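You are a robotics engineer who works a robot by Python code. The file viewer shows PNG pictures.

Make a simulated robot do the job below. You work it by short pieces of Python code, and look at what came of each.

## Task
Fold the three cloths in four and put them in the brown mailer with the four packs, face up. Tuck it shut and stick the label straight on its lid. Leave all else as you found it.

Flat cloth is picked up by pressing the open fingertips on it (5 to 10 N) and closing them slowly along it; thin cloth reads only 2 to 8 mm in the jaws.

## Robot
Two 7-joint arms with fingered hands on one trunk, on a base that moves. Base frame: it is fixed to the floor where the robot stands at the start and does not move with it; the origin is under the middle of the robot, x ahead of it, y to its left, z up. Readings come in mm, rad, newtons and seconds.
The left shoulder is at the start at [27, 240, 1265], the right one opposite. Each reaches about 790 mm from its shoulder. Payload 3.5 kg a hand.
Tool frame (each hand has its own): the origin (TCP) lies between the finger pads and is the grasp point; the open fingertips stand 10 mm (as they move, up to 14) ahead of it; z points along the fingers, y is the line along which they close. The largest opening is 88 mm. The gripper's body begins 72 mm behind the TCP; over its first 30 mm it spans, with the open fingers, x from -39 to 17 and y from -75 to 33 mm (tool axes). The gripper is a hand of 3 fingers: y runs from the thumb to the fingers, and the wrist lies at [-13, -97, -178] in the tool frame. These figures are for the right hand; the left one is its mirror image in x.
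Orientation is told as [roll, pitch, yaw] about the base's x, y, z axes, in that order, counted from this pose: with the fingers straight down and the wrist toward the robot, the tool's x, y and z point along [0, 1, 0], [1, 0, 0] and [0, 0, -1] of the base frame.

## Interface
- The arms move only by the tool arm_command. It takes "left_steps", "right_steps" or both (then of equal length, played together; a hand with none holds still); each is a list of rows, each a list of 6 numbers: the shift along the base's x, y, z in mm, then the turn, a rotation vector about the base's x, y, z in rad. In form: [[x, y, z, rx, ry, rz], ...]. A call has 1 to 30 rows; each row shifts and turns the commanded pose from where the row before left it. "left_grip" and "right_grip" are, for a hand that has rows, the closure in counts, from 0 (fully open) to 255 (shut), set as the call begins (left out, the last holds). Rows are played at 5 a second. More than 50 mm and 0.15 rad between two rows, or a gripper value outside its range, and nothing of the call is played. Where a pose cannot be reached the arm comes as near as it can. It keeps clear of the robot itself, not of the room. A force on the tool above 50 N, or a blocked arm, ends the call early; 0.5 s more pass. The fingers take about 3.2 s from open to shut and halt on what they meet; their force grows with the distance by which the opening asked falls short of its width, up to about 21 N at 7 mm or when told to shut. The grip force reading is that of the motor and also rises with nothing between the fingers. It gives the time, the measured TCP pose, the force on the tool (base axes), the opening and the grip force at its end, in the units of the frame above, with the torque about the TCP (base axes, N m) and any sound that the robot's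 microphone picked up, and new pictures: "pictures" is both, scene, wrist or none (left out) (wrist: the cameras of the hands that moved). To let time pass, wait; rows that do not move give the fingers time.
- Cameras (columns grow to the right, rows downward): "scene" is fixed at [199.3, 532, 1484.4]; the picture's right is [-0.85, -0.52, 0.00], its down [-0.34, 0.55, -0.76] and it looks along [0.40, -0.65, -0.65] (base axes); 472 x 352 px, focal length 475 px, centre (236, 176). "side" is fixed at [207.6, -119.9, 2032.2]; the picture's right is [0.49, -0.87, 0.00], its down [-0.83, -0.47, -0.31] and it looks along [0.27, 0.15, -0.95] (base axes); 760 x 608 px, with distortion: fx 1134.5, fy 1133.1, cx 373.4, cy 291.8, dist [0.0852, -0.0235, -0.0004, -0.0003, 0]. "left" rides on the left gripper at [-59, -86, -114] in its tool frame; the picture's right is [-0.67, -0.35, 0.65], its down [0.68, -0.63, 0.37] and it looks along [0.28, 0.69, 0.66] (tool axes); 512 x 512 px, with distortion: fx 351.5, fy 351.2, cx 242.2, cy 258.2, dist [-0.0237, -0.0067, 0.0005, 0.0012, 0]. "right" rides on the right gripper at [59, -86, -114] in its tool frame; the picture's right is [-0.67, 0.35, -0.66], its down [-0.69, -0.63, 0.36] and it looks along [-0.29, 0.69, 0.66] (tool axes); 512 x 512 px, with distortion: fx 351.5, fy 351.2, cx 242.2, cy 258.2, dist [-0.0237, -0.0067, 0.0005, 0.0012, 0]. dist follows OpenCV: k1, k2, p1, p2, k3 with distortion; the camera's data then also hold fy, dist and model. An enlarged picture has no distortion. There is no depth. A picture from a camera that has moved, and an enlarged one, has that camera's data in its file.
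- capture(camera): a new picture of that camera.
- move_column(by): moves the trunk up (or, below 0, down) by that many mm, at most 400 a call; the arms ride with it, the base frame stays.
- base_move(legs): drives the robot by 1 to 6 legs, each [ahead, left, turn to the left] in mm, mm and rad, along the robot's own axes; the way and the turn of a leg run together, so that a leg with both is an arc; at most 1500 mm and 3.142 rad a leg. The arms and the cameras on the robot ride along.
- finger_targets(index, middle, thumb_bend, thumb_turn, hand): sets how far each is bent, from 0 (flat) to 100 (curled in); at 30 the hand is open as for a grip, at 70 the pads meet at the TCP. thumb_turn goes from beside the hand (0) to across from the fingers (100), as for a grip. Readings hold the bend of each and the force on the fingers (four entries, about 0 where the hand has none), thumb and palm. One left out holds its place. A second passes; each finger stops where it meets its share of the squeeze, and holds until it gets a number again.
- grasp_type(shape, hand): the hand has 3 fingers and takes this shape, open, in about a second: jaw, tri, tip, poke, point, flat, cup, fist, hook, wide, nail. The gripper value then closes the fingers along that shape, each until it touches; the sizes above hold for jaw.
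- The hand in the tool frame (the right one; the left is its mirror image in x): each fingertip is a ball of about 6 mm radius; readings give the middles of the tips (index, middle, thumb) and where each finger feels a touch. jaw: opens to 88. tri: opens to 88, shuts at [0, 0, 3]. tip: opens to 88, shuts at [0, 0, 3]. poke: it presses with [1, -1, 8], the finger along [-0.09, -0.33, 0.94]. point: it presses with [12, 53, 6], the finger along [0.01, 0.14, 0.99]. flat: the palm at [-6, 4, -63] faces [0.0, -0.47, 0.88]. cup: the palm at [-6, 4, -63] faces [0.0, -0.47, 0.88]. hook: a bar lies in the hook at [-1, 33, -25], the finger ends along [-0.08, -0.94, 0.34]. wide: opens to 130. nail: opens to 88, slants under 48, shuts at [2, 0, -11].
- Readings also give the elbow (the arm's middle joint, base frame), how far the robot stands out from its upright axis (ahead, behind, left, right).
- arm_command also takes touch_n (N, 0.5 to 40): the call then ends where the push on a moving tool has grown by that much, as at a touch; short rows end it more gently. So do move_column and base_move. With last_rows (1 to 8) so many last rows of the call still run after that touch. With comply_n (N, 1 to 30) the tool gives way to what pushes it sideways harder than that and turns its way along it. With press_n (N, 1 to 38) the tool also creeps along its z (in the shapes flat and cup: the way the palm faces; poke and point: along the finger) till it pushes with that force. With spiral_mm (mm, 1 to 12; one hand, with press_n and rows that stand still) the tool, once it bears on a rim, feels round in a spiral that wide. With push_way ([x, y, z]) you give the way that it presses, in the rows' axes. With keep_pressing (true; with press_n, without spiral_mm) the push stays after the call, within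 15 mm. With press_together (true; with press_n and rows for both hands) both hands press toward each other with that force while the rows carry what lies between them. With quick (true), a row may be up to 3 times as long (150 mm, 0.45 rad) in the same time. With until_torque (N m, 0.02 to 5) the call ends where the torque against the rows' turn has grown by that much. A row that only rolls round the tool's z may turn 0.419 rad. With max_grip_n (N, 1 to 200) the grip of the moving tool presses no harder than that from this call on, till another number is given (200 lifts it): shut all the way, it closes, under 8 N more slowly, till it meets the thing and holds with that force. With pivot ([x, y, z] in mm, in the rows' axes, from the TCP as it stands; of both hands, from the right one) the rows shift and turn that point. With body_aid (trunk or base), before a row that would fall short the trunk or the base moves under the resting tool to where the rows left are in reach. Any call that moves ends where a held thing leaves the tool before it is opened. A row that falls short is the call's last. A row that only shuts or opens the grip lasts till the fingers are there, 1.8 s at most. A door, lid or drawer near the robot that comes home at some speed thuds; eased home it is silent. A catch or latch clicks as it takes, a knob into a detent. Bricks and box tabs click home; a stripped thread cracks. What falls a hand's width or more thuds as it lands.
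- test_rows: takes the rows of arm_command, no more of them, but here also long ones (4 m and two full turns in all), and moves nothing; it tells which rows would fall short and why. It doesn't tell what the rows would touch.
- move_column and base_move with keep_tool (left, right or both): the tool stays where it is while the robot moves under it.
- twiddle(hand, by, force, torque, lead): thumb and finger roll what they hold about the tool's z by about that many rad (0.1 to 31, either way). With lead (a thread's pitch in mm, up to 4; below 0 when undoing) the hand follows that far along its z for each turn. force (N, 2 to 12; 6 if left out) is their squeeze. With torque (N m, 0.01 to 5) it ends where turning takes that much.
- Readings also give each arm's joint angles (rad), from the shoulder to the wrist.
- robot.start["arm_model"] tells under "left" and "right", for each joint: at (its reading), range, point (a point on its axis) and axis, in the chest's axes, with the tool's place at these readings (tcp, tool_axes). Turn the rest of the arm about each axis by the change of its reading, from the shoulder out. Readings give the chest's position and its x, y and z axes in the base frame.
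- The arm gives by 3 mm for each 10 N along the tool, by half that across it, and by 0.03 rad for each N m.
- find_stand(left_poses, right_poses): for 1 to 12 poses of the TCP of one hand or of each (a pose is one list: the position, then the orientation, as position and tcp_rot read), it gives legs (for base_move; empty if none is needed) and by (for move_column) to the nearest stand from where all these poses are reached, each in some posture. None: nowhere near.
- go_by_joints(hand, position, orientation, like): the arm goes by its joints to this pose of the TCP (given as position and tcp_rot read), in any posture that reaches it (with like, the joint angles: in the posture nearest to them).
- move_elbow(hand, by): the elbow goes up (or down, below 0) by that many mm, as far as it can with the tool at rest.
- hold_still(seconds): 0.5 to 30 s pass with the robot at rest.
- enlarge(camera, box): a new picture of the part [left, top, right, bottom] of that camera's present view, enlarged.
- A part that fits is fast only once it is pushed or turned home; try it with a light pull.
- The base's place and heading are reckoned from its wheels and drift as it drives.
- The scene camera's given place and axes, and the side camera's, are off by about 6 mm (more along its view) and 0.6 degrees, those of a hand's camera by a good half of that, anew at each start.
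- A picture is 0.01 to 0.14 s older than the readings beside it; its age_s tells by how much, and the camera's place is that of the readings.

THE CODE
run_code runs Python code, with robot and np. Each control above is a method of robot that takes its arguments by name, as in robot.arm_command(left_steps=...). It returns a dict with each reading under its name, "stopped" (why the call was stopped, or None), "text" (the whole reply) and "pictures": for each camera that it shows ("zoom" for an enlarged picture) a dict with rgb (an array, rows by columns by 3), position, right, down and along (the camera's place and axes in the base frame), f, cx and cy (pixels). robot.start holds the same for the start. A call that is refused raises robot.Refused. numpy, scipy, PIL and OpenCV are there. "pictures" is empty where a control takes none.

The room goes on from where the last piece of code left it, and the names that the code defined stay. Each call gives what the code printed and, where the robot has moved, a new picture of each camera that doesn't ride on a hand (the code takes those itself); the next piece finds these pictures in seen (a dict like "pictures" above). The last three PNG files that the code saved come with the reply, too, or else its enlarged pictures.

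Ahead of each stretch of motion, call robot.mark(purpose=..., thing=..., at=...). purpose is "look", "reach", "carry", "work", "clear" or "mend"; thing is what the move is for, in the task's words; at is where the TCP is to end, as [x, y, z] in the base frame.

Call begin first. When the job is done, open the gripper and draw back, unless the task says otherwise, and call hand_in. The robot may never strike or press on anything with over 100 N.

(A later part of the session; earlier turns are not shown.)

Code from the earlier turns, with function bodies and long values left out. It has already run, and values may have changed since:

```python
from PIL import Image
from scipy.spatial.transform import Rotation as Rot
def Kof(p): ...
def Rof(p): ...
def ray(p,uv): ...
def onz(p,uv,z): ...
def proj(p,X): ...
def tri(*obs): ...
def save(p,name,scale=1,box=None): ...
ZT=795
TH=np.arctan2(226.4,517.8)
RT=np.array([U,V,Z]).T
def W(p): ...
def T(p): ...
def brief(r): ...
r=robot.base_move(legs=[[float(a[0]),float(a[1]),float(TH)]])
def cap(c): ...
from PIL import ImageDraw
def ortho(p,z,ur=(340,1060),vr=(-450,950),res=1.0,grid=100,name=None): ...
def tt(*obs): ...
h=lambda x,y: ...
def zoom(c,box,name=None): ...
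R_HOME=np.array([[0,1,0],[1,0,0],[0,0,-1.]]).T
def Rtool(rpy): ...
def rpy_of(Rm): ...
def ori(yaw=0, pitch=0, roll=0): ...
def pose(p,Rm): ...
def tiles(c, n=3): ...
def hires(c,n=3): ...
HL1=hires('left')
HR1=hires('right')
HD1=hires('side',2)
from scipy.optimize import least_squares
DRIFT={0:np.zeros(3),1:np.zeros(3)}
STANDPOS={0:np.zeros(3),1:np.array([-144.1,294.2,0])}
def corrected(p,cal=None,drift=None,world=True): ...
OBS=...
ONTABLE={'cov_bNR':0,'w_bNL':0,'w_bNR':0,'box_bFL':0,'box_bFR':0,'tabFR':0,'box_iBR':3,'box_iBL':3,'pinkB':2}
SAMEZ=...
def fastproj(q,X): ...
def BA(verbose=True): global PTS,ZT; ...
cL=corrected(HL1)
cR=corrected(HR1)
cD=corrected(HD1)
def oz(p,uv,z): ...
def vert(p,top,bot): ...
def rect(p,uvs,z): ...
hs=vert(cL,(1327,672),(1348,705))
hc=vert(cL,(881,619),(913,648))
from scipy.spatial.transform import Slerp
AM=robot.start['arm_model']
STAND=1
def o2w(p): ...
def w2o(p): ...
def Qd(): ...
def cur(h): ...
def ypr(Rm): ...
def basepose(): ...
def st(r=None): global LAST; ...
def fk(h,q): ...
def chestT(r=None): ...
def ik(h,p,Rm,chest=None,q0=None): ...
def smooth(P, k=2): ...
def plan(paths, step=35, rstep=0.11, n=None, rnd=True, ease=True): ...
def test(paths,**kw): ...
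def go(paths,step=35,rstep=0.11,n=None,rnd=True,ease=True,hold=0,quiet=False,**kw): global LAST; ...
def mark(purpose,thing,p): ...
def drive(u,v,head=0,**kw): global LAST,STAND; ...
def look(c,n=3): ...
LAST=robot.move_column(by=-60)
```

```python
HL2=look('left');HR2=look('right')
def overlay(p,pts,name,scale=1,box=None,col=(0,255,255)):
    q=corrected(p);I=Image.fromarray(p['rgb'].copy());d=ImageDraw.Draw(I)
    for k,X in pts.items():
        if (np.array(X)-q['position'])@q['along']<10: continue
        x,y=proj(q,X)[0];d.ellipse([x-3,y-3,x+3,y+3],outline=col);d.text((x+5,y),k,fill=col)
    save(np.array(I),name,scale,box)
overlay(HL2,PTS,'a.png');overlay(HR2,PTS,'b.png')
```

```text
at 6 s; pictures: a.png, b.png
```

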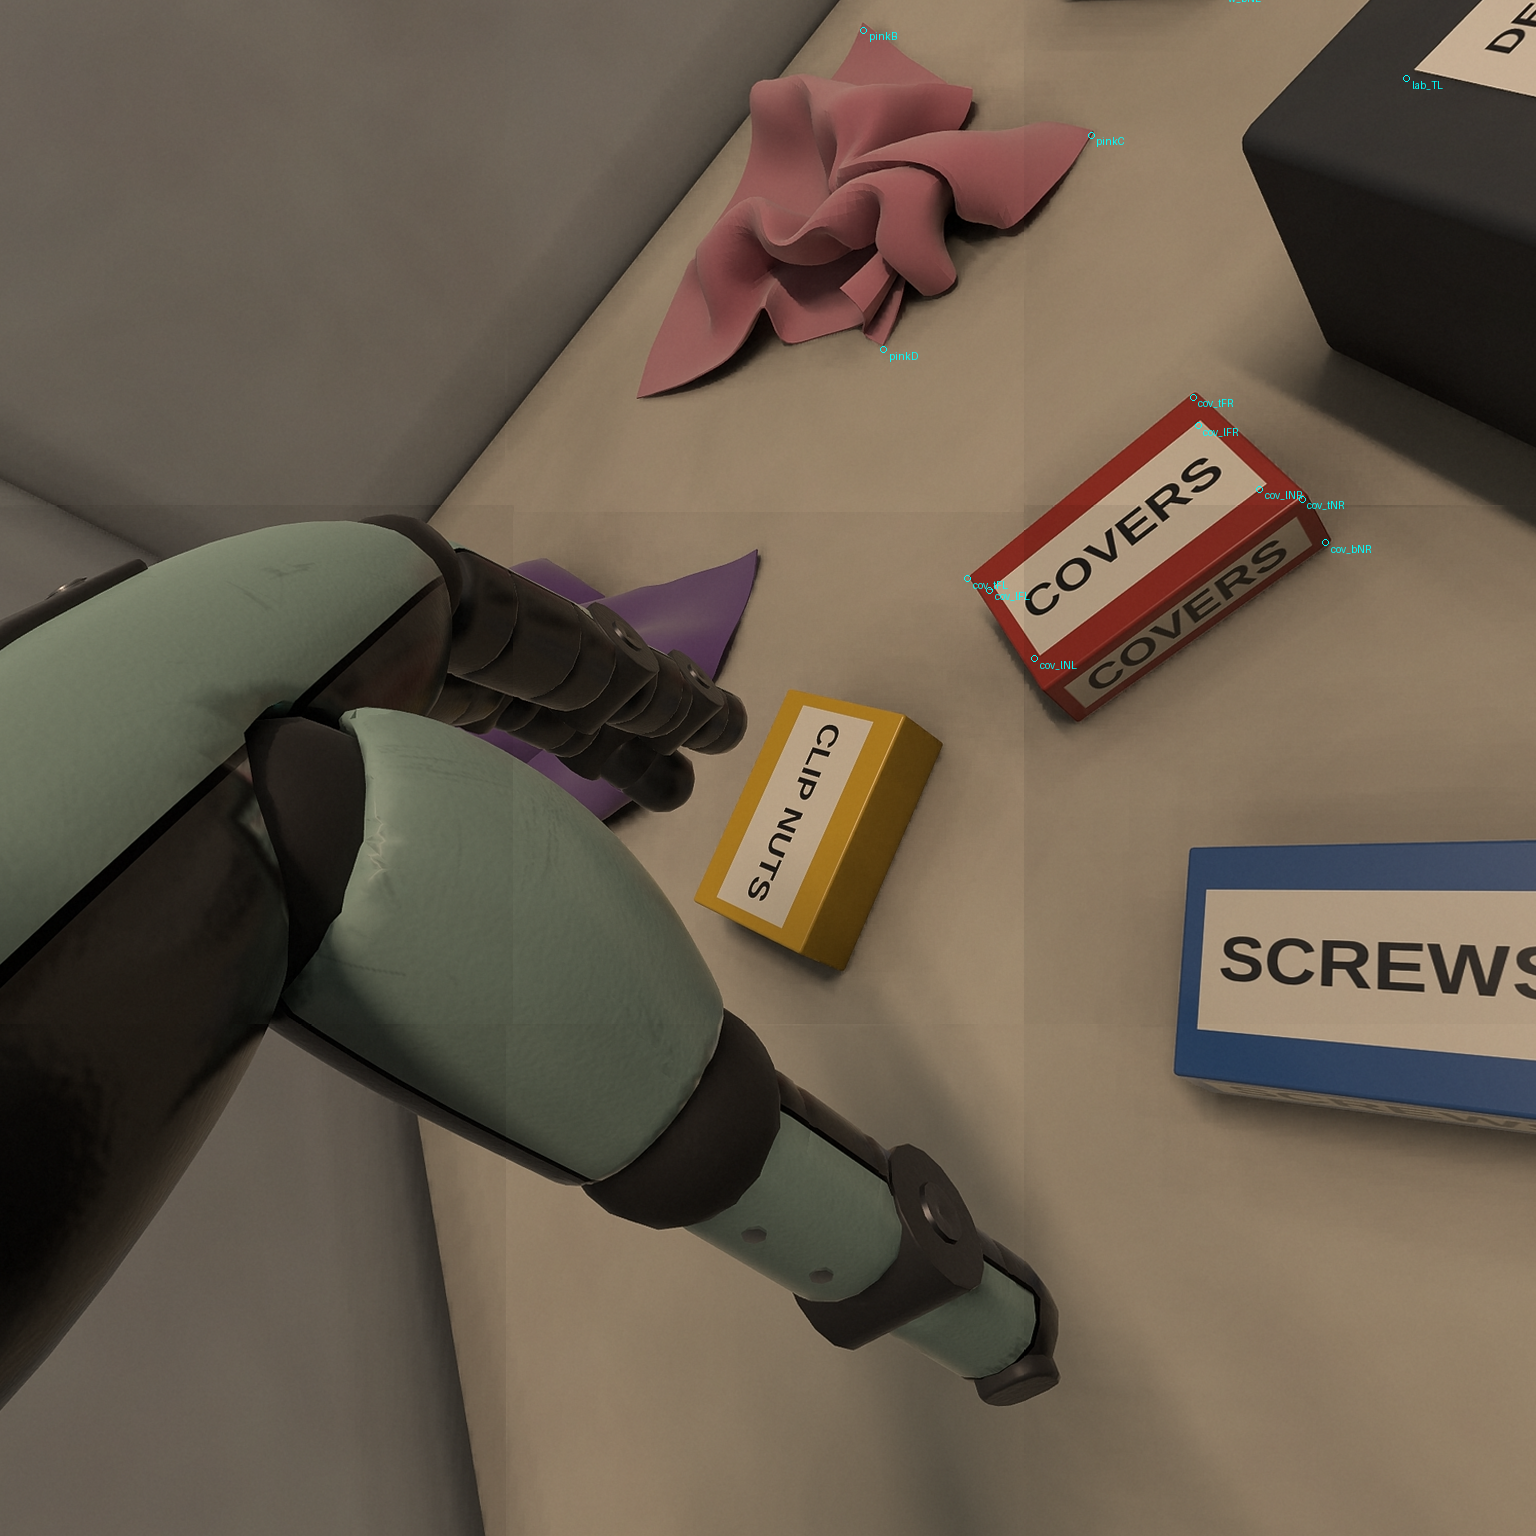

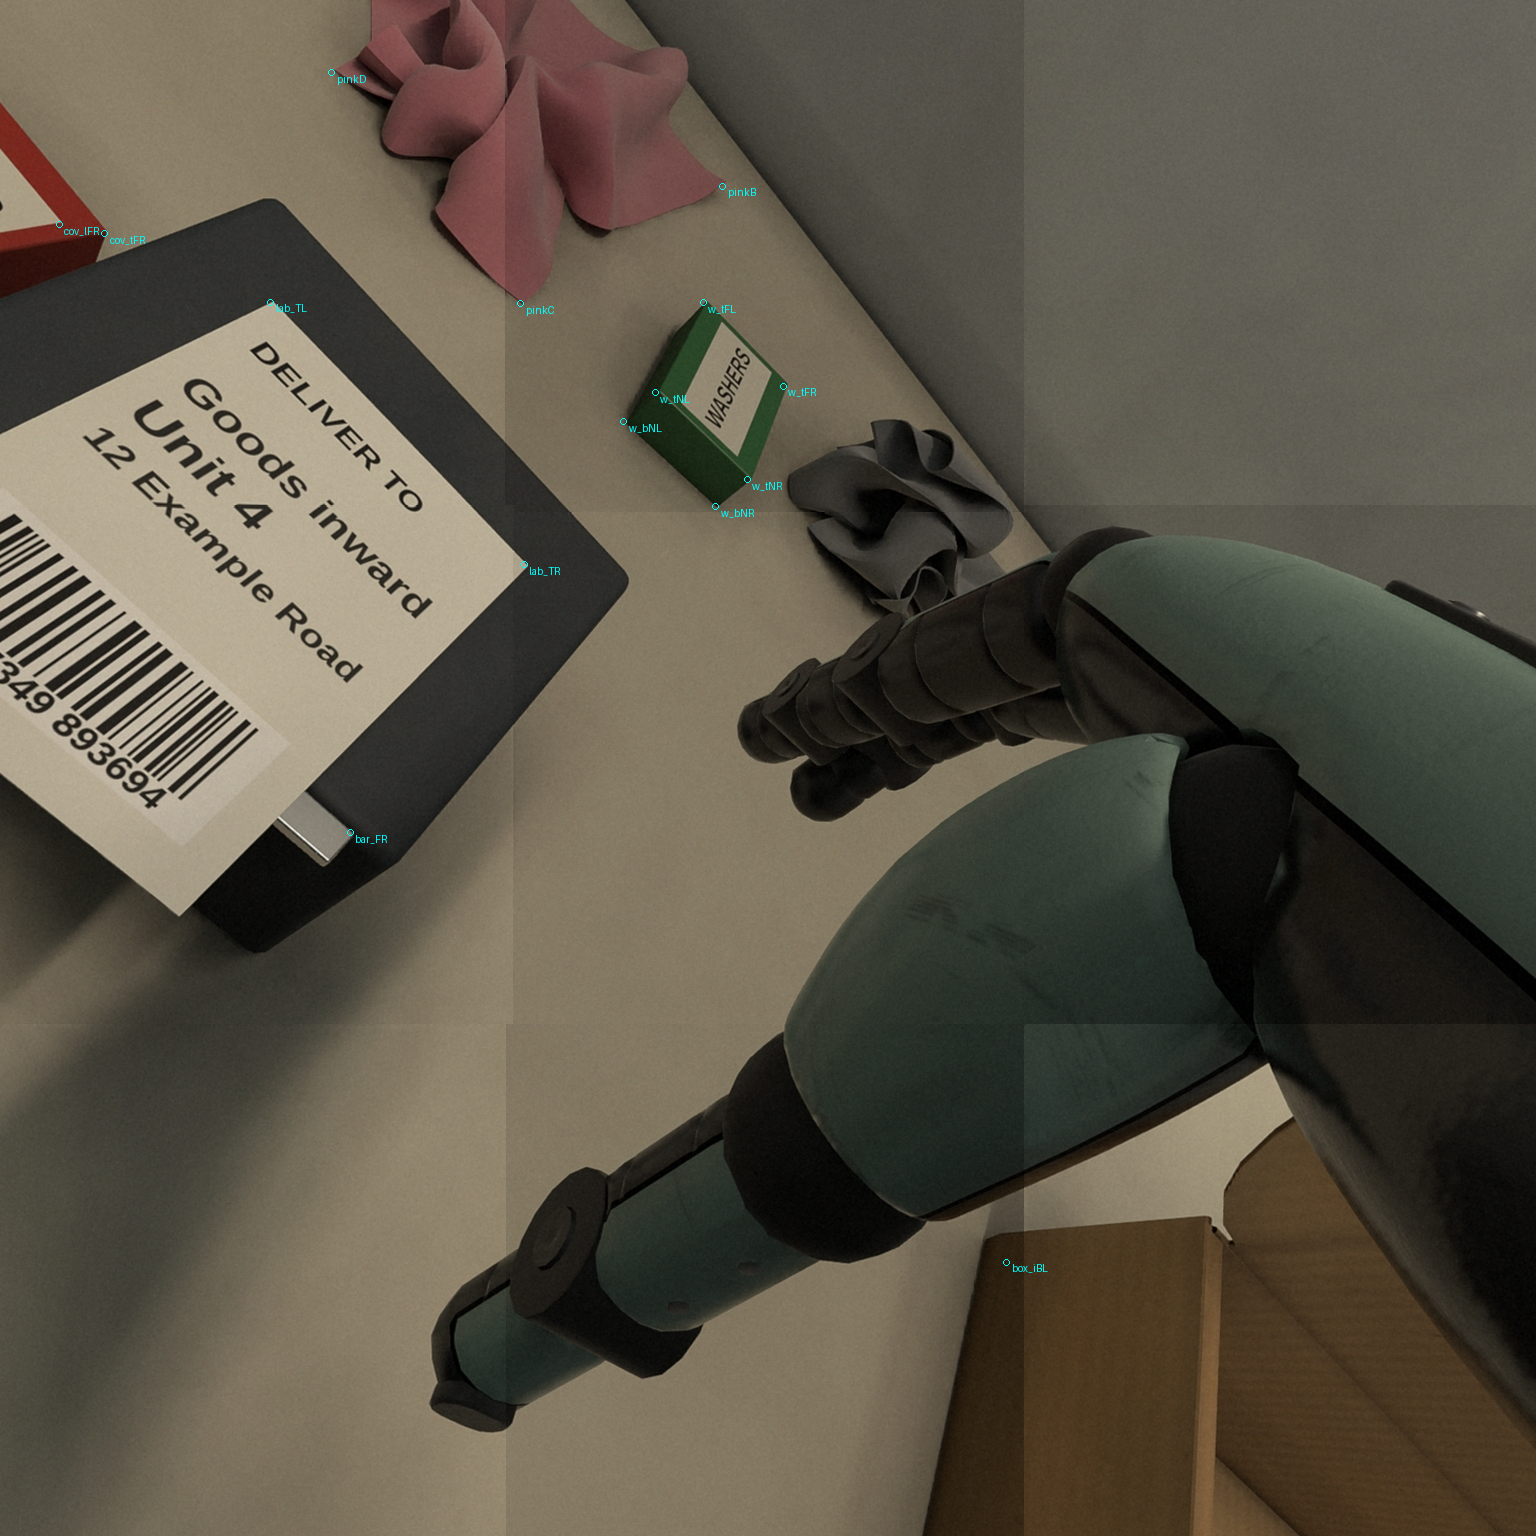

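```python
for n,uv in dict(pinkB=(862,22),pinkC=(1092,130),pinkD=(884,345),lab_TL=(1415,70),cov_tFR=(1195,392),cov_lFR=(1201,421),cov_lNR=(1267,483),cov_bNR=(1331,540),cov_lNL=(1040,654),cov_tFL=(970,574)).items(): OBS[n].append((HL2,uv))
for n,uv in dict(pinkD=(333,69),pinkC=(522,303),pinkB=(724,184),lab_TL=(273,302),lab_TR=(528,565),bar_FR=(352,833),w_tFL=(705,301),w_bNR=(718,507),w_bNL=(626,421),w_tFR=(786,385),cov_lFR=(60,223)).items(): OBS[n].append((HR2,uv))
OBS['clip_t1']=[(HL1,(799,608)),(HL2,(789,690))];OBS['clip_t2']=[(HL1,(881,619)),(HL2,(902,713))];OBS['clip_t4']=[(HL1,(725,766)),(HL2,(695,901))];OBS['clip_b3']=[(HL1,(834,812)),(HL2,(842,971))]
OBS['scr_t1']=[(HL1,(1071,700)),(HL2,(1190,848))];OBS['scr_t4']=[(HL1,(1052,843)),(HL2,(1174,1075))]
OBS['pinkA']=[(HL1,(678,384)),(HL2,(637,398))];OBS['purp1']=[(HL1,(776,506)),(HL2,(758,549))]
OBS['lab_BR']=[(HR1,(369,725)),(HR2,(180,916))]
ONTABLE['clip_b3']=0;SAMEZ[0]+=['clip_t1','clip_t2','clip_t4','scr_t1','scr_t4','w_tFL']
BA(False)
cL=corrected(HL1)
for n in ['pinkA','pinkB','pinkC','pinkD','purp1','cov_tFR','w_tFL','lab_BR','lab_TL']: print(n,T(PTS[n]))
zt=ZT+20
SCR=rect(cL,[(1071,700),(1327,672),(1317,842),(1052,843)],zt).mean(0)
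CLP=rect(corrected(HL2),[(789,690),(902,713),(801,952),(695,901)],zt).mean(0)
COV=rect(cL,[(1097,386),(934,521),(985,598),(1163,459)],zt).mean(0)
WSH=rect(corrected(HD1),[(119,30),(199,26),(199,132),(117,136)],zt).mean(0)
def at(p,z): return np.array([p[0],p[1],z])
mark('reach','pack SCREWS',at(SCR,ZT+16))
go({'left':[(at(SCR,ZT+75),ori(-43)),(at(SCR,ZT+16),ori(-43))]},left_grip=45,step=30)
pl=look('left',1);save(pl,'a.png',2)
```

```text
ZT 814.7810141687233 +- 2.8937389600676418 cost 26.155821738170133
left [-0.01, 0.04, 0.31] [-3.7  2.  -0.7]
right [0.26, 0.08, 0.24] [2.5 2.4 1. ]
side [0.1, 0.48, -0.57] [-2.6 -0.1  6.6]
scene [-0.23, -0.31, -0.03] [ 3.5 -0.1  3.8]
drift 1 [ 5.2 -6.6] 0.19008064941952738
drift 2 [ 3.9 -5.6] 0.15041217953013014
pinkA [857.9 495.2 839.6]
pinkB [962.8 307.2 818.3]
pinkC [771.9 316.7 814.3]
pinkD [779.8 413.3 814.7]
purp1 [760.8 499.9 808.2]
cov_tFR [630.6 380.5 833.9]
w_tFL [841.9 272.6 834. ]
lab_BR [486.1 255.7 888.7]
lab_TL [600.5 328.6 886.7]
 c [492.6 451.6 834.8] len [72.5 48.3 72.2 47.7] ang [-133.2  136.4   46.4  -43.3]
 c [624.  534.5 834.8] len [46.7 72.6 47.4 72.2] ang [-150.1  120.4   29.4  -60.2]
 c [611.1 420.1 834.8] len [72.5 48.2 71.2 47.7] ang [ 81.1 172.6 -98.5  -8.9]
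 c [809.5 242.2 834.8] len [48.2 72.  48.6 71.9] ang [ -81.5 -170.1   98.4    9.6]
t 9.2 stopped None base [ 79.6 328.5  -0.5] chest [  77.6  329.9 1204.9] bow 4.8 out [490.0, 250.0, 400.0, 350.0] trunk [-280.0, 174.0]
  left [491.8 452.1 832.6] ypr [-42.9  -0.1  -0. ] F [-0.  -0.1  0.4] w 71.6 gf 0.1 ff [0.0, 0.1, 0.0, 0.0, 0.0, 0.0] elb [191.2 664.3 924. ] q [0.22, 0.37, -0.34, 2.01, 1.01, -1.6, 0.3]
  right [501.5 204.7 947.9] ypr [-0.7 -0.2 -0.1] F [-0.2 -0.7 -1.3] w 87.8 gf 0.0 ff [0.0, 0.0, 0.0, 0.0, 0.0, 0.0] elb [252.6  42.4 935. ] q [0.44, 0.23, -0.4, 2.23, 0.96, -2.44, 1.52]
  >> left joints allow a turn about the tool's z of: [4.538, -1.047]
at 9 s; pictures: scene, side, a.png
```

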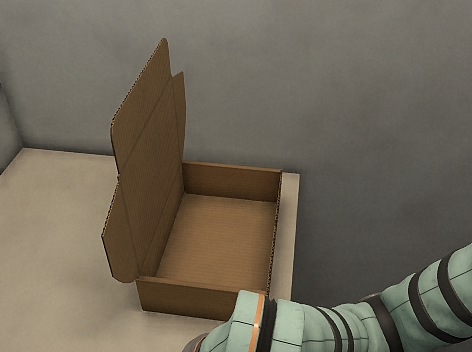

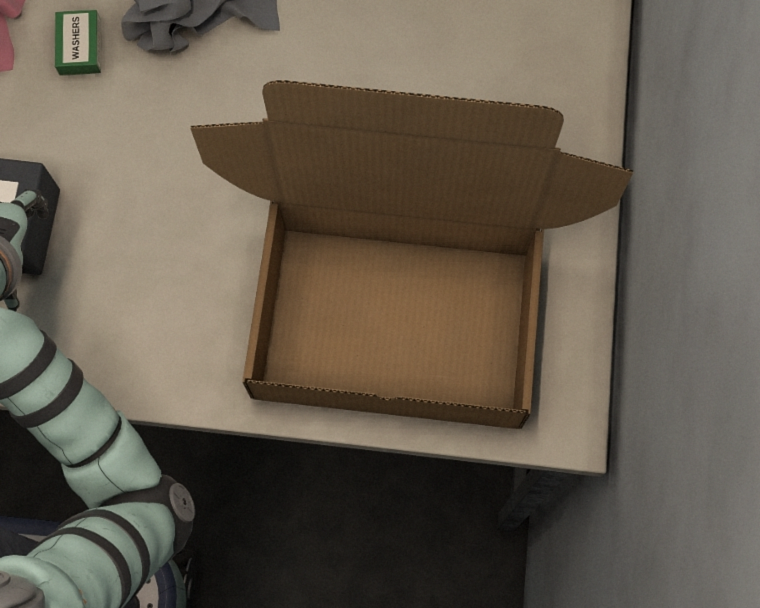

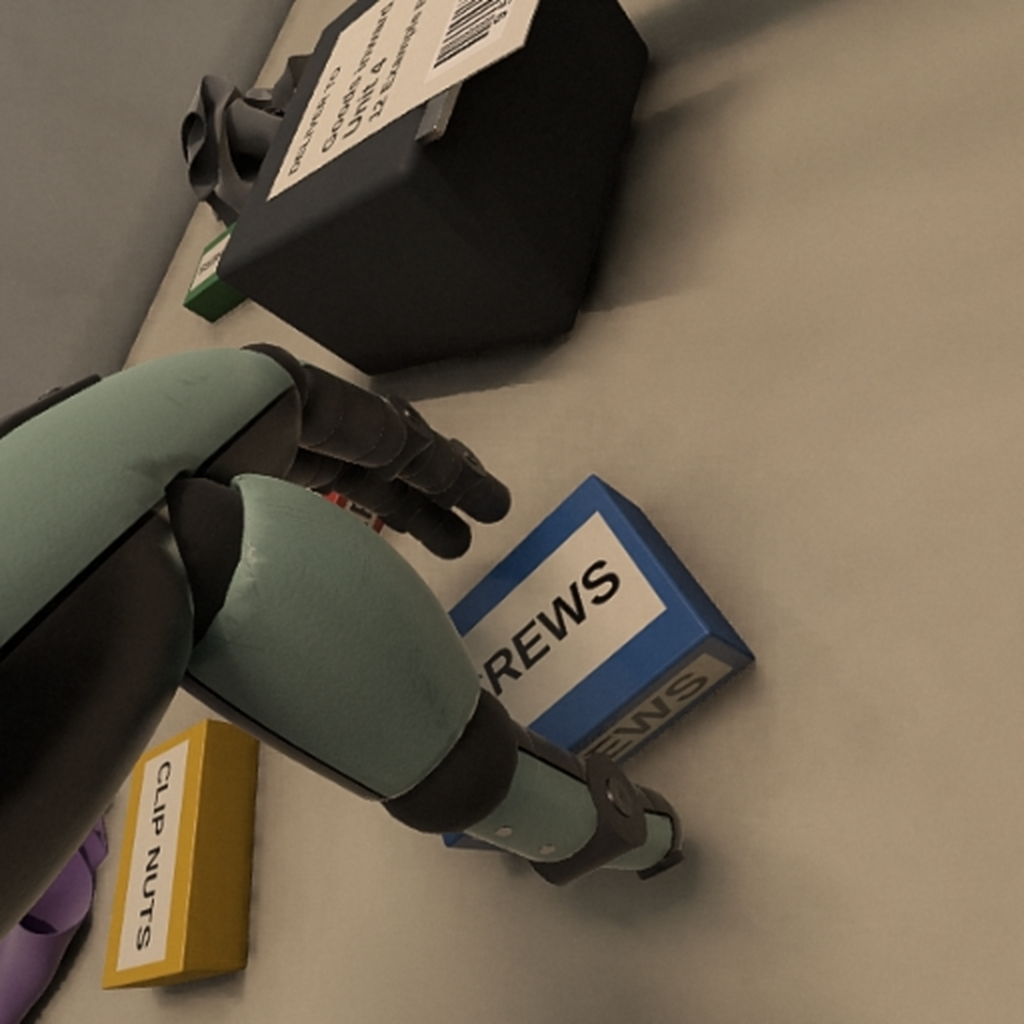

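```python
HL3=look('left')
save(HL3,'a.png')
```

```text
at 9 s; pictures: a.png
```

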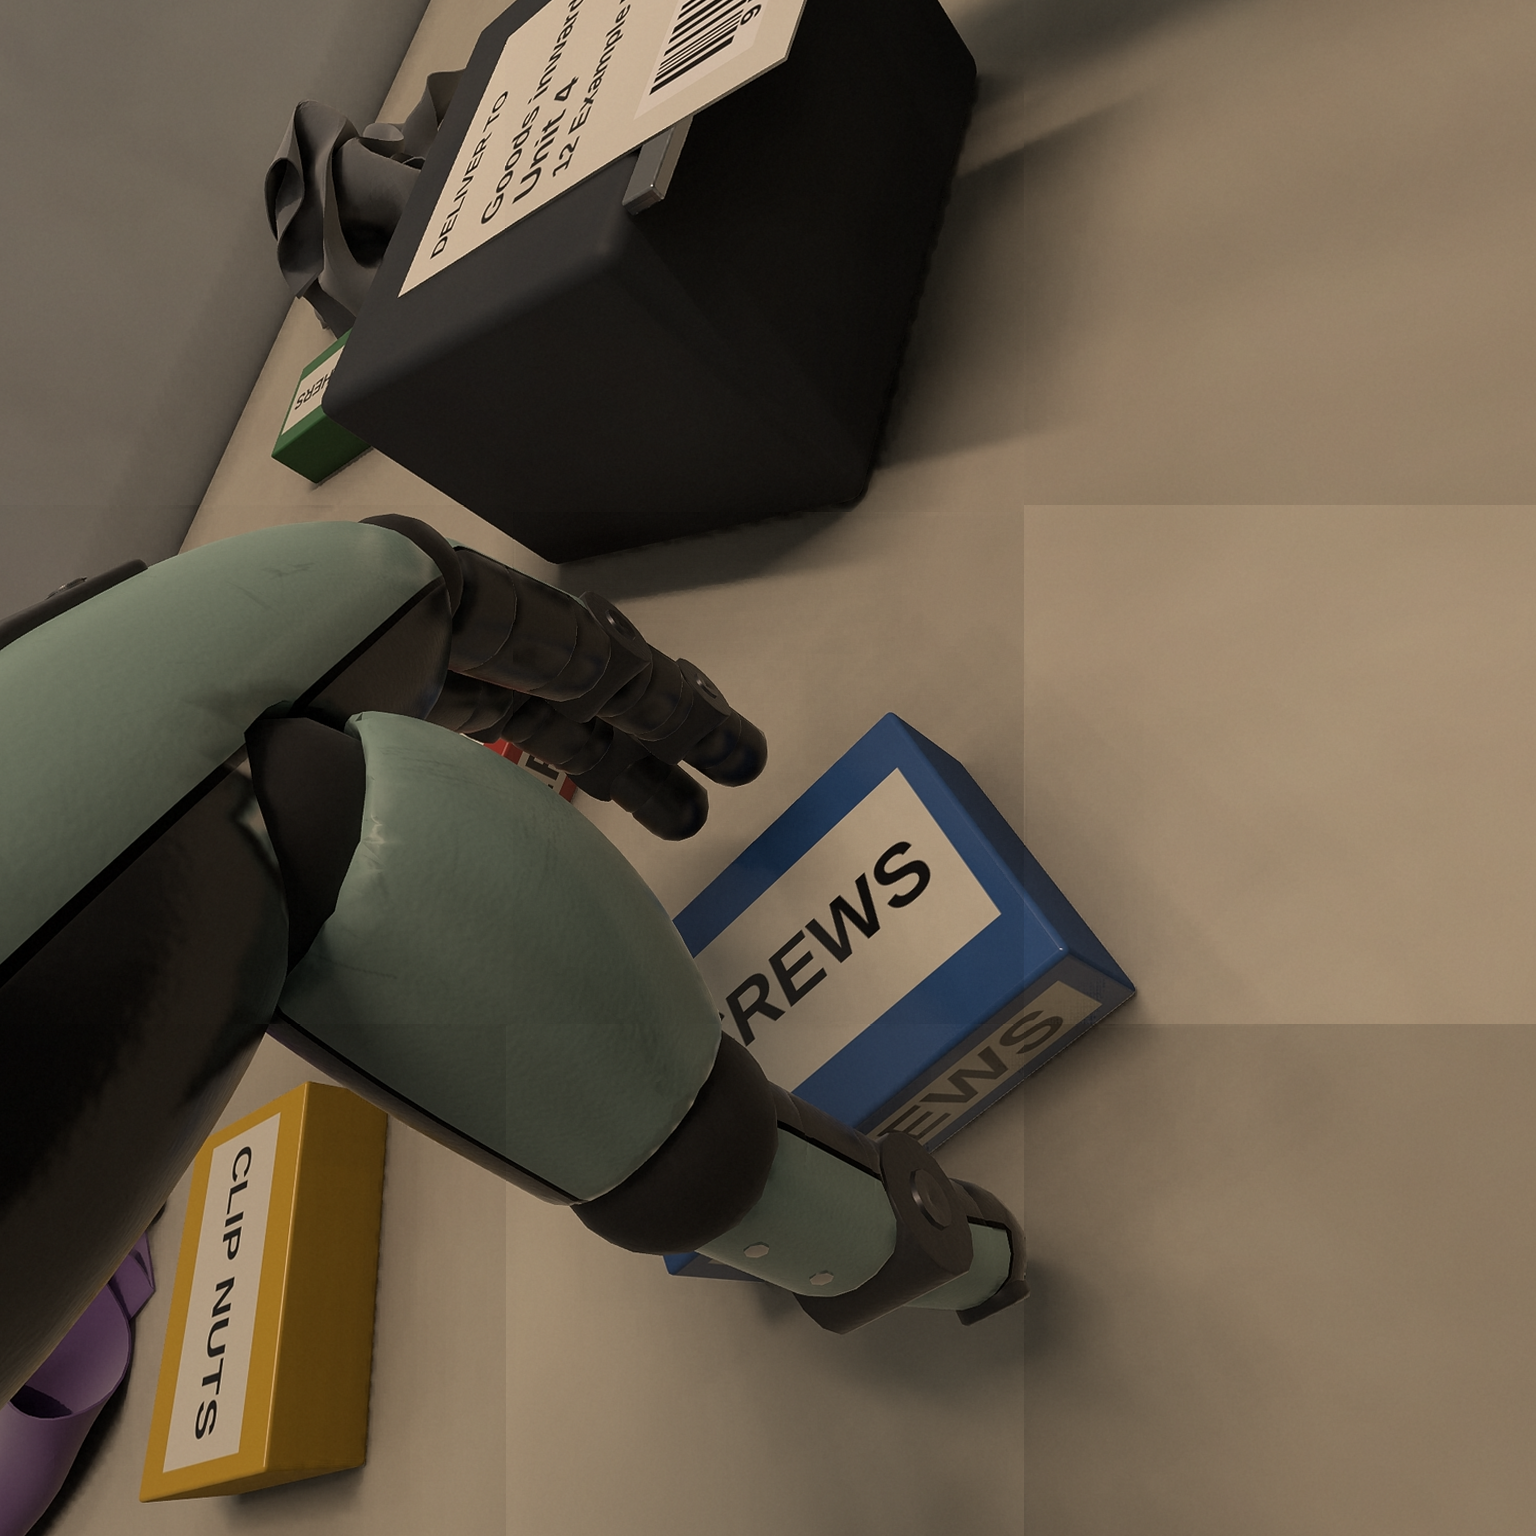

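```python
OBS['scr_t2']=[(HL1,(1327,672)),(HL3,(890,711))];OBS['scr_t3']=[(HL1,(1317,842)),(HL3,(1061,953))];OBS['scr_b3']=[(HL1,(1339,866)),(HL3,(1137,991))]
OBS['scr_l2']=[(HL1,(1307,705)),(HL3,(897,767))];OBS['scr_l3']=[(HL1,(1302,807)),(HL3,(1001,913))]
OBS['clip_t2'].append((HL3,(305,1081)));OBS['clip_t4'].append((HL3,(140,1502)));OBS['clip_b3'].append((HL3,(363,1466)))
OBS['lab_TL'].append((HL3,(398,297)));OBS['lab_BL']=[(HR1,(131,498)),(HL3,(786,58))];OBS['w_tFL'].append((HL3,(272,456)))
ONTABLE['scr_b3']=0;SAMEZ[0]+=['scr_t2','scr_t3','scr_l2','scr_l3']
BA(False)
for n in ['pinkA','pinkB','pinkC','pinkD','purp1','scr_t2','scr_t3','scr_b3','lab_BR','lab_BL','lab_TL','lab_TR','box_bFL','box_tFL','box_iBL','box_iBR','box_bFR']: print(n,T(PTS[n]))
print(cur('left')[0],LAST['left_fingertips'])
```

```text
ZT 809.0020968003041 +- 2.939284837149837 cost 39.381959568534874
left [0.02, 0.33, 0.04] [-6.2  0.5  3.2]
right [0.12, 0.07, 0.04] [3.  0.6 5.7]
side [-0.22, 0.41, -0.66] [-2.   0.8 -0.2]
scene [-0.1, -0.06, -0.35] [ 0.7 -1.3 -0.8]
drift 1 [ 4.9 -4.4] 0.26562300443282544
drift 2 [ 4.5 -2.8] 0.2401361866413563
pinkA [857.9 501.1 843.4]
pinkB [979.9 311.5 813. ]
pinkC [784.6 321.  809.2]
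pinkD [792.6 419.2 810.1]
purp1 [777.9 507.9 800.9]
scr_t2 [493.6 414.3 828.9]
scr_t3 [458.8 448.3 829. ]
scr_b3 [457.9 448.2 808.9]
lab_BR [493.9 258.7 884.3]
lab_BL [497.5 334.8 880.7]
lab_TL [610.1 332.7 882.5]
lab_TR [608.9 257.1 882.6]
box_bFL [407.9 -18.4 809.3]
box_tFL [406.5 -17.8 889.7]
box_iBL [607. -33. 812.]
box_iBR [ 601.3 -308.5  811.8]
box_bFR [ 402.  -313.7  808.9]
[493.3 455.1 832.6] [[-5.1, 41.9, 3.1], [9.0, 41.8, 2.8], [0.1, -42.5, 3.2]]
at 9 s; pictures: none, as the robot has not moved
```

```python
p,Rm=cur('left')
go({'left':[(p+[0,0,-8],None)]},n=2,hold=4,left_grip=170,max_grip_n=7)
```

```text
t 10.5 stopped None base [ 81.2 330.9  -0.5] chest [  79.2  332.3 1204.9] bow 4.8 out [490.0, 250.0, 400.0, 350.0] trunk [-280.0, 174.0]
  left [493.3 455.1 824.8] ypr [-42.8  -0.1  -0.1] F [-0.3 -0.7  1.4] w 45.5 gf 6.6 ff [4.4, 2.3, 0.0, 0.1, 6.6, 0.1] elb [189.7 665.9 923. ] q [0.21, 0.36, -0.35, 2.0, 0.99, -1.57, 0.28]
  right [503.6 207.8 947.9] ypr [-0.6 -0.2 -0.1] F [-0.1 -0.5 -1.4] w 87.8 gf 0.1 ff [0.0, 0.0, 0.0, 0.0, 0.0, 0.0] elb [254.7  45.1 935. ] q [0.44, 0.23, -0.4, 2.23, 0.96, -2.44, 1.52]
  >> left joints allow a turn about the tool's z of: [4.538, -1.047]
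at 11 s; pictures: scene, side
```

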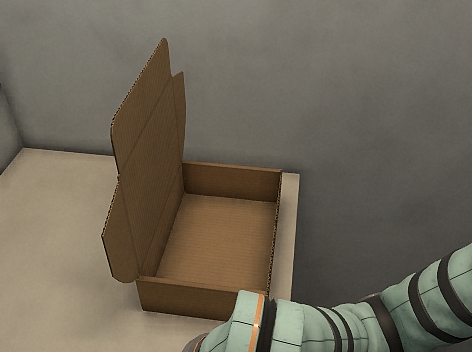

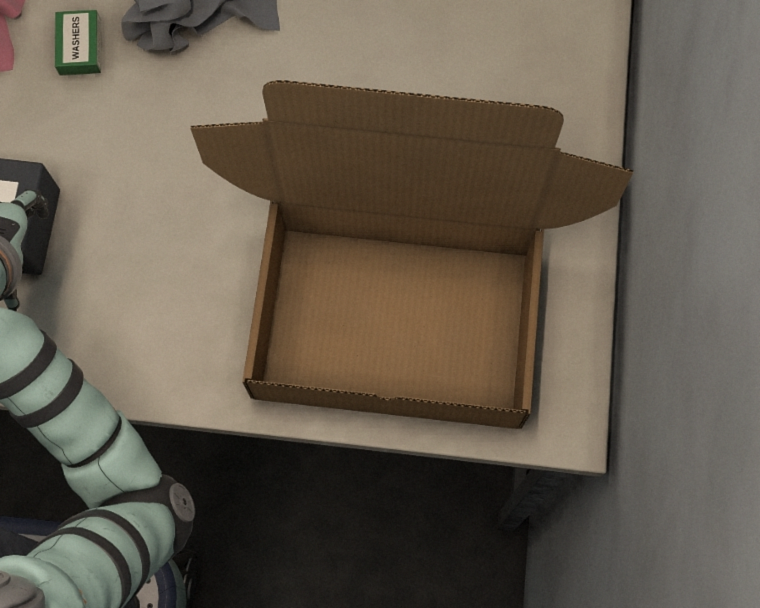

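```python
cL=corrected(HL1);zt=ZT+20
CLP=rect(corrected(HL2),[(789,690),(902,713),(801,952),(695,901)],zt).mean(0)
COV=rect(cL,[(1097,386),(934,521),(985,598),(1163,459)],zt).mean(0)
WSH=rect(corrected(HD1),[(119,30),(199,26),(199,132),(117,136)],zt).mean(0)
mark('carry','pack SCREWS',[480,590,960])
go({'left':[([490,470,900],None),([480,590,960],ori(0))]},quiet=True)
mark('reach','pack COVERS',at(COV,824))
pth={'right':[([590,400,955],ori(-8.5)),(at(COV,900),None),(at(COV,824),None)]}
test(pth)
go(pth,right_grip=45)
save(look('right',1),'a.png',2)
```

```text
c [636.2 543.2 829. ] len [48.2 74.5 49.1 74.2] ang [-150.2  120.2   29.5  -60.5]
 c [622.4 425.9 829. ] len [73.9 49.2 72.7 48.7] ang [ 80.7 172.6 -98.9  -8.9]
 c [823.2 245.7 829. ] len [48.8 73.2 49.2 73.1] ang [ -81.5 -170.1   98.4    9.6]
11 rows: every row is in reach
right fingertips at the last pose, as now bent (base frame): [[440.0, 662.0, 824.0], [444.0, 648.0, 823.0], [345.0, 631.0, 825.0]]
t 16.4 stopped None base [ 87.2 335.2  -0.8] chest [  81.8  323.2 1204.4] bow 4.9 out [600.0, 250.0, 460.0, 320.0] trunk [-280.0, 174.0]
  left [480.2 582.9 961.3] ypr [-0.1  0.2  0.2] F [ 1.   0.6 -0.9] w 45.2 gf 7.0 ff [4.3, 2.2, 0.0, 0.0, 6.1, 0.1] elb [196.8 722.7 951. ] q [0.22, 0.55, -0.03, 2.41, 1.24, -2.26, 1.29]
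  right [620.9 430.3 826.2] ypr [-8.3 -0.2 -0. ] F [ 0.5 -0.4 -1.7] w 73.9 gf 0.1 ff [0.0, 0.0, 0.0, 0.1, 0.0, 0.1] elb [ 384.8  194.8 1076. ] q [1.24, -0.06, -1.26, 0.87, 0.87, -1.49, 1.91]
  >> right joints allow a turn about the tool's z of: [0.349, -1.571] | the left forearm leant on something, up to 46 N | hardest press of base, trunk or arm so far: 46 N
at 16 s; hardest press of base, trunk or arm so far: 46 N; pictures: scene, side, a.png
```

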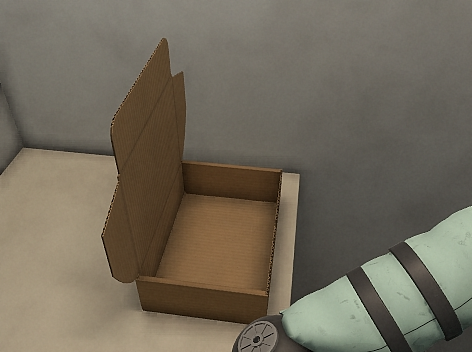

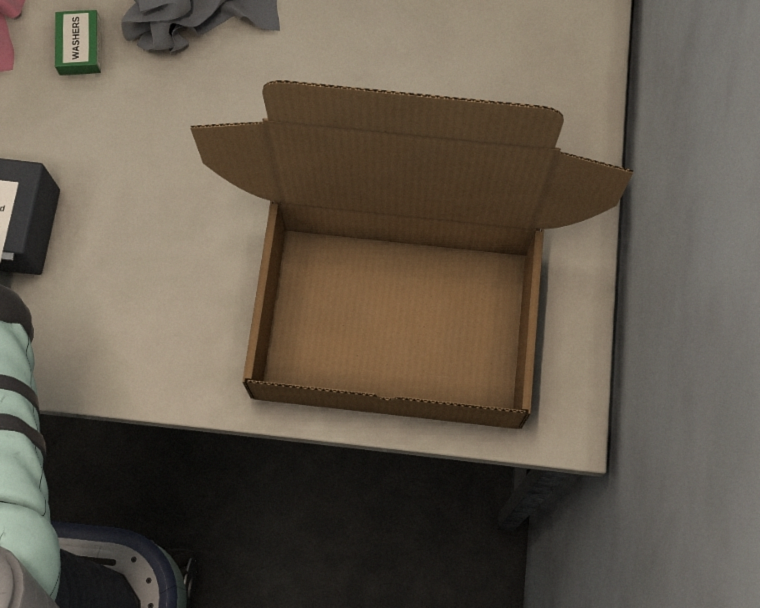

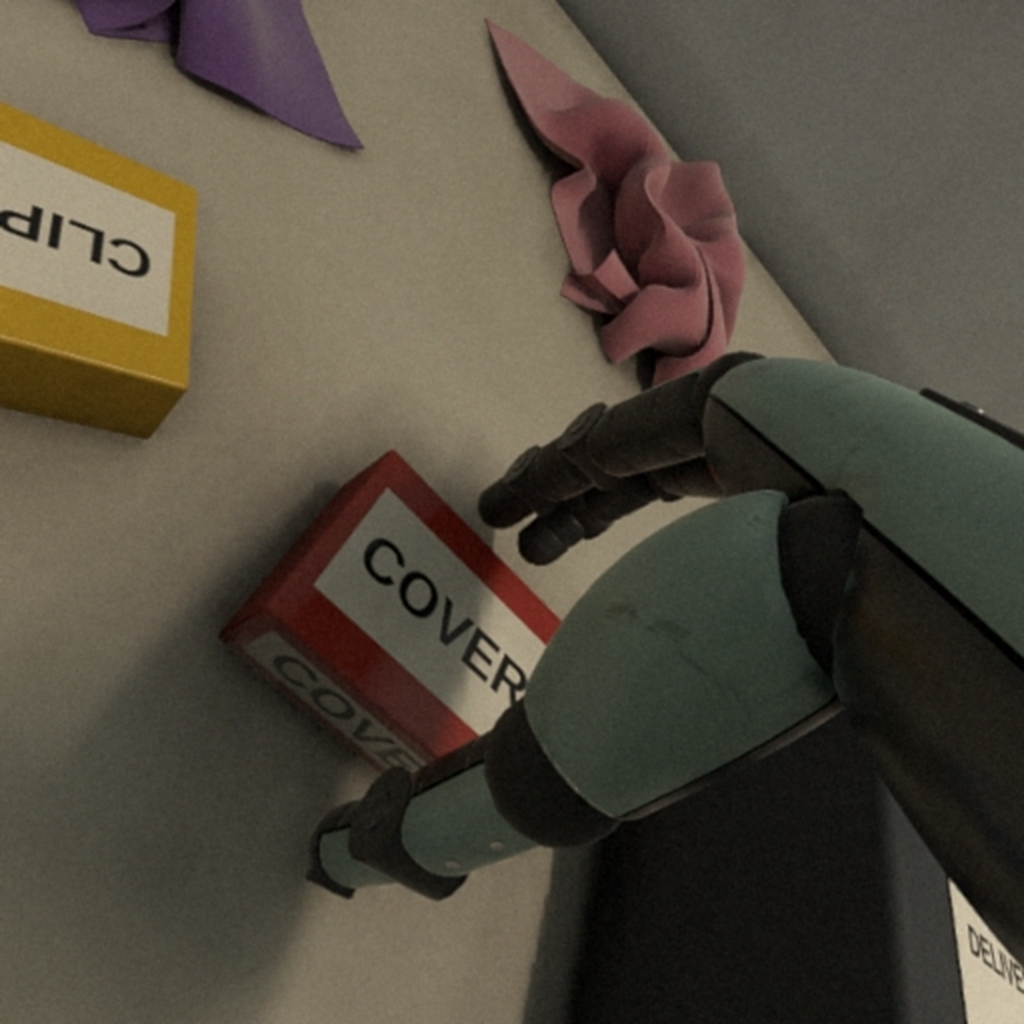

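```python
mark('mend','left elbow off the wall',cur('left')[0])
LAST=robot.move_elbow(hand='left',by=-45);st()
save(look('right',1),'a.png',2)
```

```text
t 17.5 stopped None base [ 87.2 335.2  -0.8] chest [  79.8  334.6 1204.8] bow 4.8 out [600.0, 250.0, 360.0, 310.0] trunk [-280.0, 174.0]
  left [479.1 591.1 959.4] ypr [ 0.   0.2 -0.1] F [ 0.8 -0.4 -0.2] w 45.2 gf 6.5 ff [4.2, 2.3, 0.0, 0.0, 6.1, 0.0] elb [199.9 634.2 917. ] q [0.24, 0.21, 0.11, 2.41, 1.16, -2.46, 1.09]
  right [620.3 436.3 826. ] ypr [-8.3 -0.1 -0.5] F [ 0.5 -0.9 -3.5] w 73.9 gf 0.0 ff [0.0, 0.1, 0.0, 0.0, 0.1, 0.0] elb [ 385.3  193.5 1076. ] q [1.23, -0.05, -1.26, 0.88, 0.87, -1.49, 1.91]
  >> the left forearm leant on something, up to 42 N | hardest press of base, trunk or arm so far: 46 N
at 17 s; hardest press of base, trunk or arm so far: 46 N; pictures: scene, side, a.png
```

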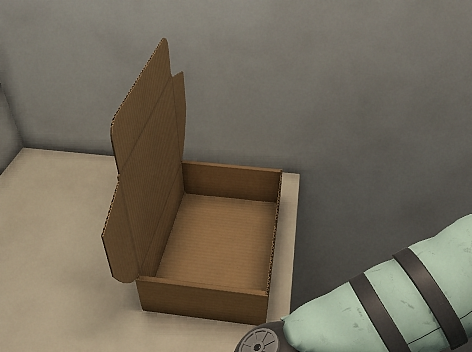

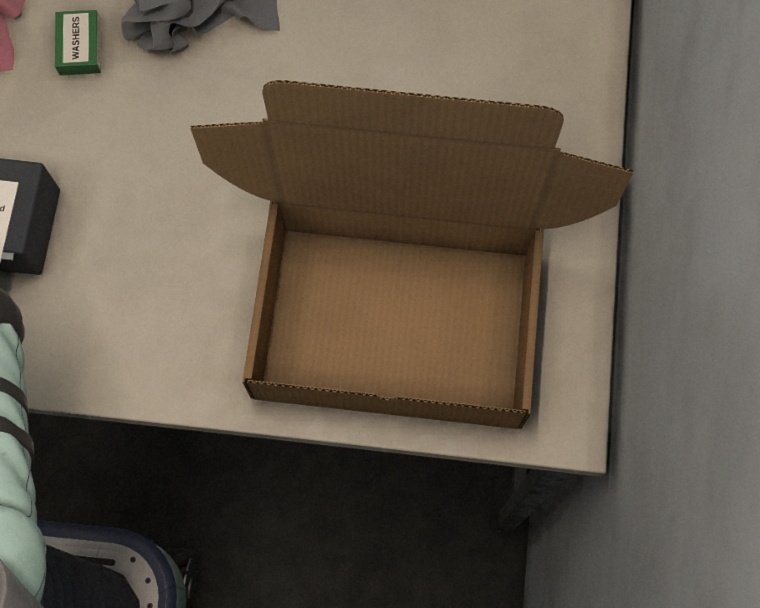

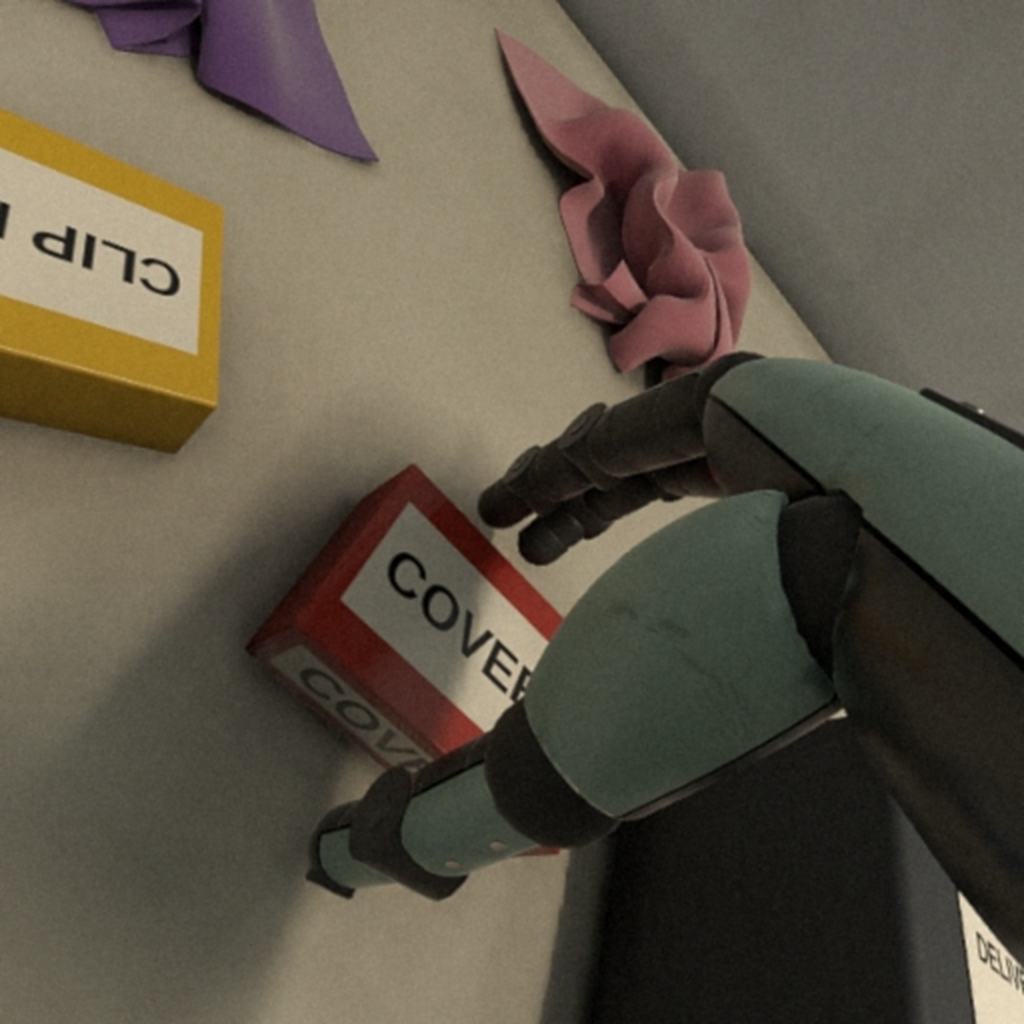

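```python
HR4=look('right');save(HR4,'a.png')
def jac(h,q):
    p,Rm,_=fk(h,q);J=np.zeros((6,7))
    for i in range(7):
        d=np.array(q,float);d[i]+=1e-5;p2,R2,_=fk(h,d);J[:3,i]=(p2-p)/1e-5/1000;J[3:,i]=Rot.from_matrix(R2@Rm.T).as_rotvec()/1e-5
    return p,Rm,J
def simpath(h,q,poses,chest=None,k=0.0,sub=6):
    c,C=chest or chestT();q=np.array(q,float);rg=np.array(AM[h]['range']);mid=rg.mean(1);hw=(rg[:,1]-rg[:,0])/2;out=[]
    p0,R0_,_=fk(h,q)
    for p,Rm in poses:
        pt=C.T@(np.array(p)-c);Rt=C.T@RT.T@Rm
        sl=Slerp([0,1],Rot.from_matrix([R0_,Rt]))
        for t in np.linspace(0,1,sub+1)[1:]:
            for it in range(3):
                a,B,J=jac(h,q);e=np.r_[(p0+(pt-p0)*t-a)/1000,(sl(t)*Rot.from_matrix(B).inv()).as_rotvec()]
                Jp=J.T@np.linalg.inv(J@J.T+1e-5*np.eye(6))
                x=(q-mid)/hw
                q=q+Jp@e-k*(np.eye(7)-Jp@J)@(x**3/hw)
                q=np.clip(q,rg[:,0]+.03,rg[:,1]-.03)
            out.append((q.copy(),fk(h,q)[2]@C.T+c,np.linalg.norm(e[:3])*1000))
        p0,R0_=pt,Rt
    return out
for k in [0,0.1,0.3,1]:
    o=simpath('left',[0.21,0.36,-0.35,2.0,0.99,-1.57,0.28],[([490,470,900],ori(-43)),([480,590,960],ori(0))],k=k);print(k,np.round(o[-1][0],2).tolist(),o[-1][1][3])
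    o=simpath('right',[0.44,0.23,-0.4,2.23,0.96,-2.44,1.52],[([590,400,955],ori(-8.5)),([621,430,826],ori(-8.5))],k=k);print(k,np.round(o[-1][0],2).tolist(),o[-1][1][3])
    o=simpath('left',[0.33,0.22,-0.19,2.27,0.93,-2.33,1.22],[([493,455,890],ori(-43)),([493,455,832],ori(-43))],k=k);print(k,np.round(o[-1][0],2).tolist(),o[-1][1][3])
```

```text
0 [0.23, 0.52, -0.03, 2.39, 1.23, -2.28, 1.29] [201.1 718.5 948. ]
0 [1.03, -0.14, -0.88, 0.89, 0.51, -1.55, 1.71] [ 356.4  200.1 1034.7]
0 [0.22, 0.38, -0.35, 2.01, 1.01, -1.58, 0.31] [194.8 670.3 924.5]
0.1 [0.25, 0.73, -0.13, 2.4, 1.24, -2.13, 1.39] [204.5 765.5 982.4]
0.1 [1.07, -0.11, -0.95, 0.89, 0.59, -1.55, 1.75] [ 363.5  196.1 1041.6]
0.1 [0.27, 0.5, -0.46, 2.01, 1.02, -1.48, 0.39] [210.  701.1 941.6]
0.3 [0.3, 0.95, -0.26, 2.4, 1.24, -1.94, 1.49] [ 212.4  808.6 1032.8]
0.3 [1.12, -0.08, -1.06, 0.9, 0.69, -1.53, 1.81] [ 372.5  192.  1051.9]
0.3 [0.35, 0.64, -0.59, 2.01, 1.01, -1.36, 0.5] [230.7 732.2 967.1]
1 [0.43, 1.22, -0.49, 2.41, 1.2, -1.69, 1.61] [ 227.2  841.7 1104.3]
1 [1.18, -0.05, -1.19, 0.9, 0.8, -1.5, 1.87] [ 382.3  189.2 1065.4]
1 [0.49, 0.8, -0.79, 2.02, 0.99, -1.2, 0.64] [ 261.1  762.3 1007.7]
at 17 s; hardest press of base, trunk or arm so far: 46 N; pictures: a.png
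```

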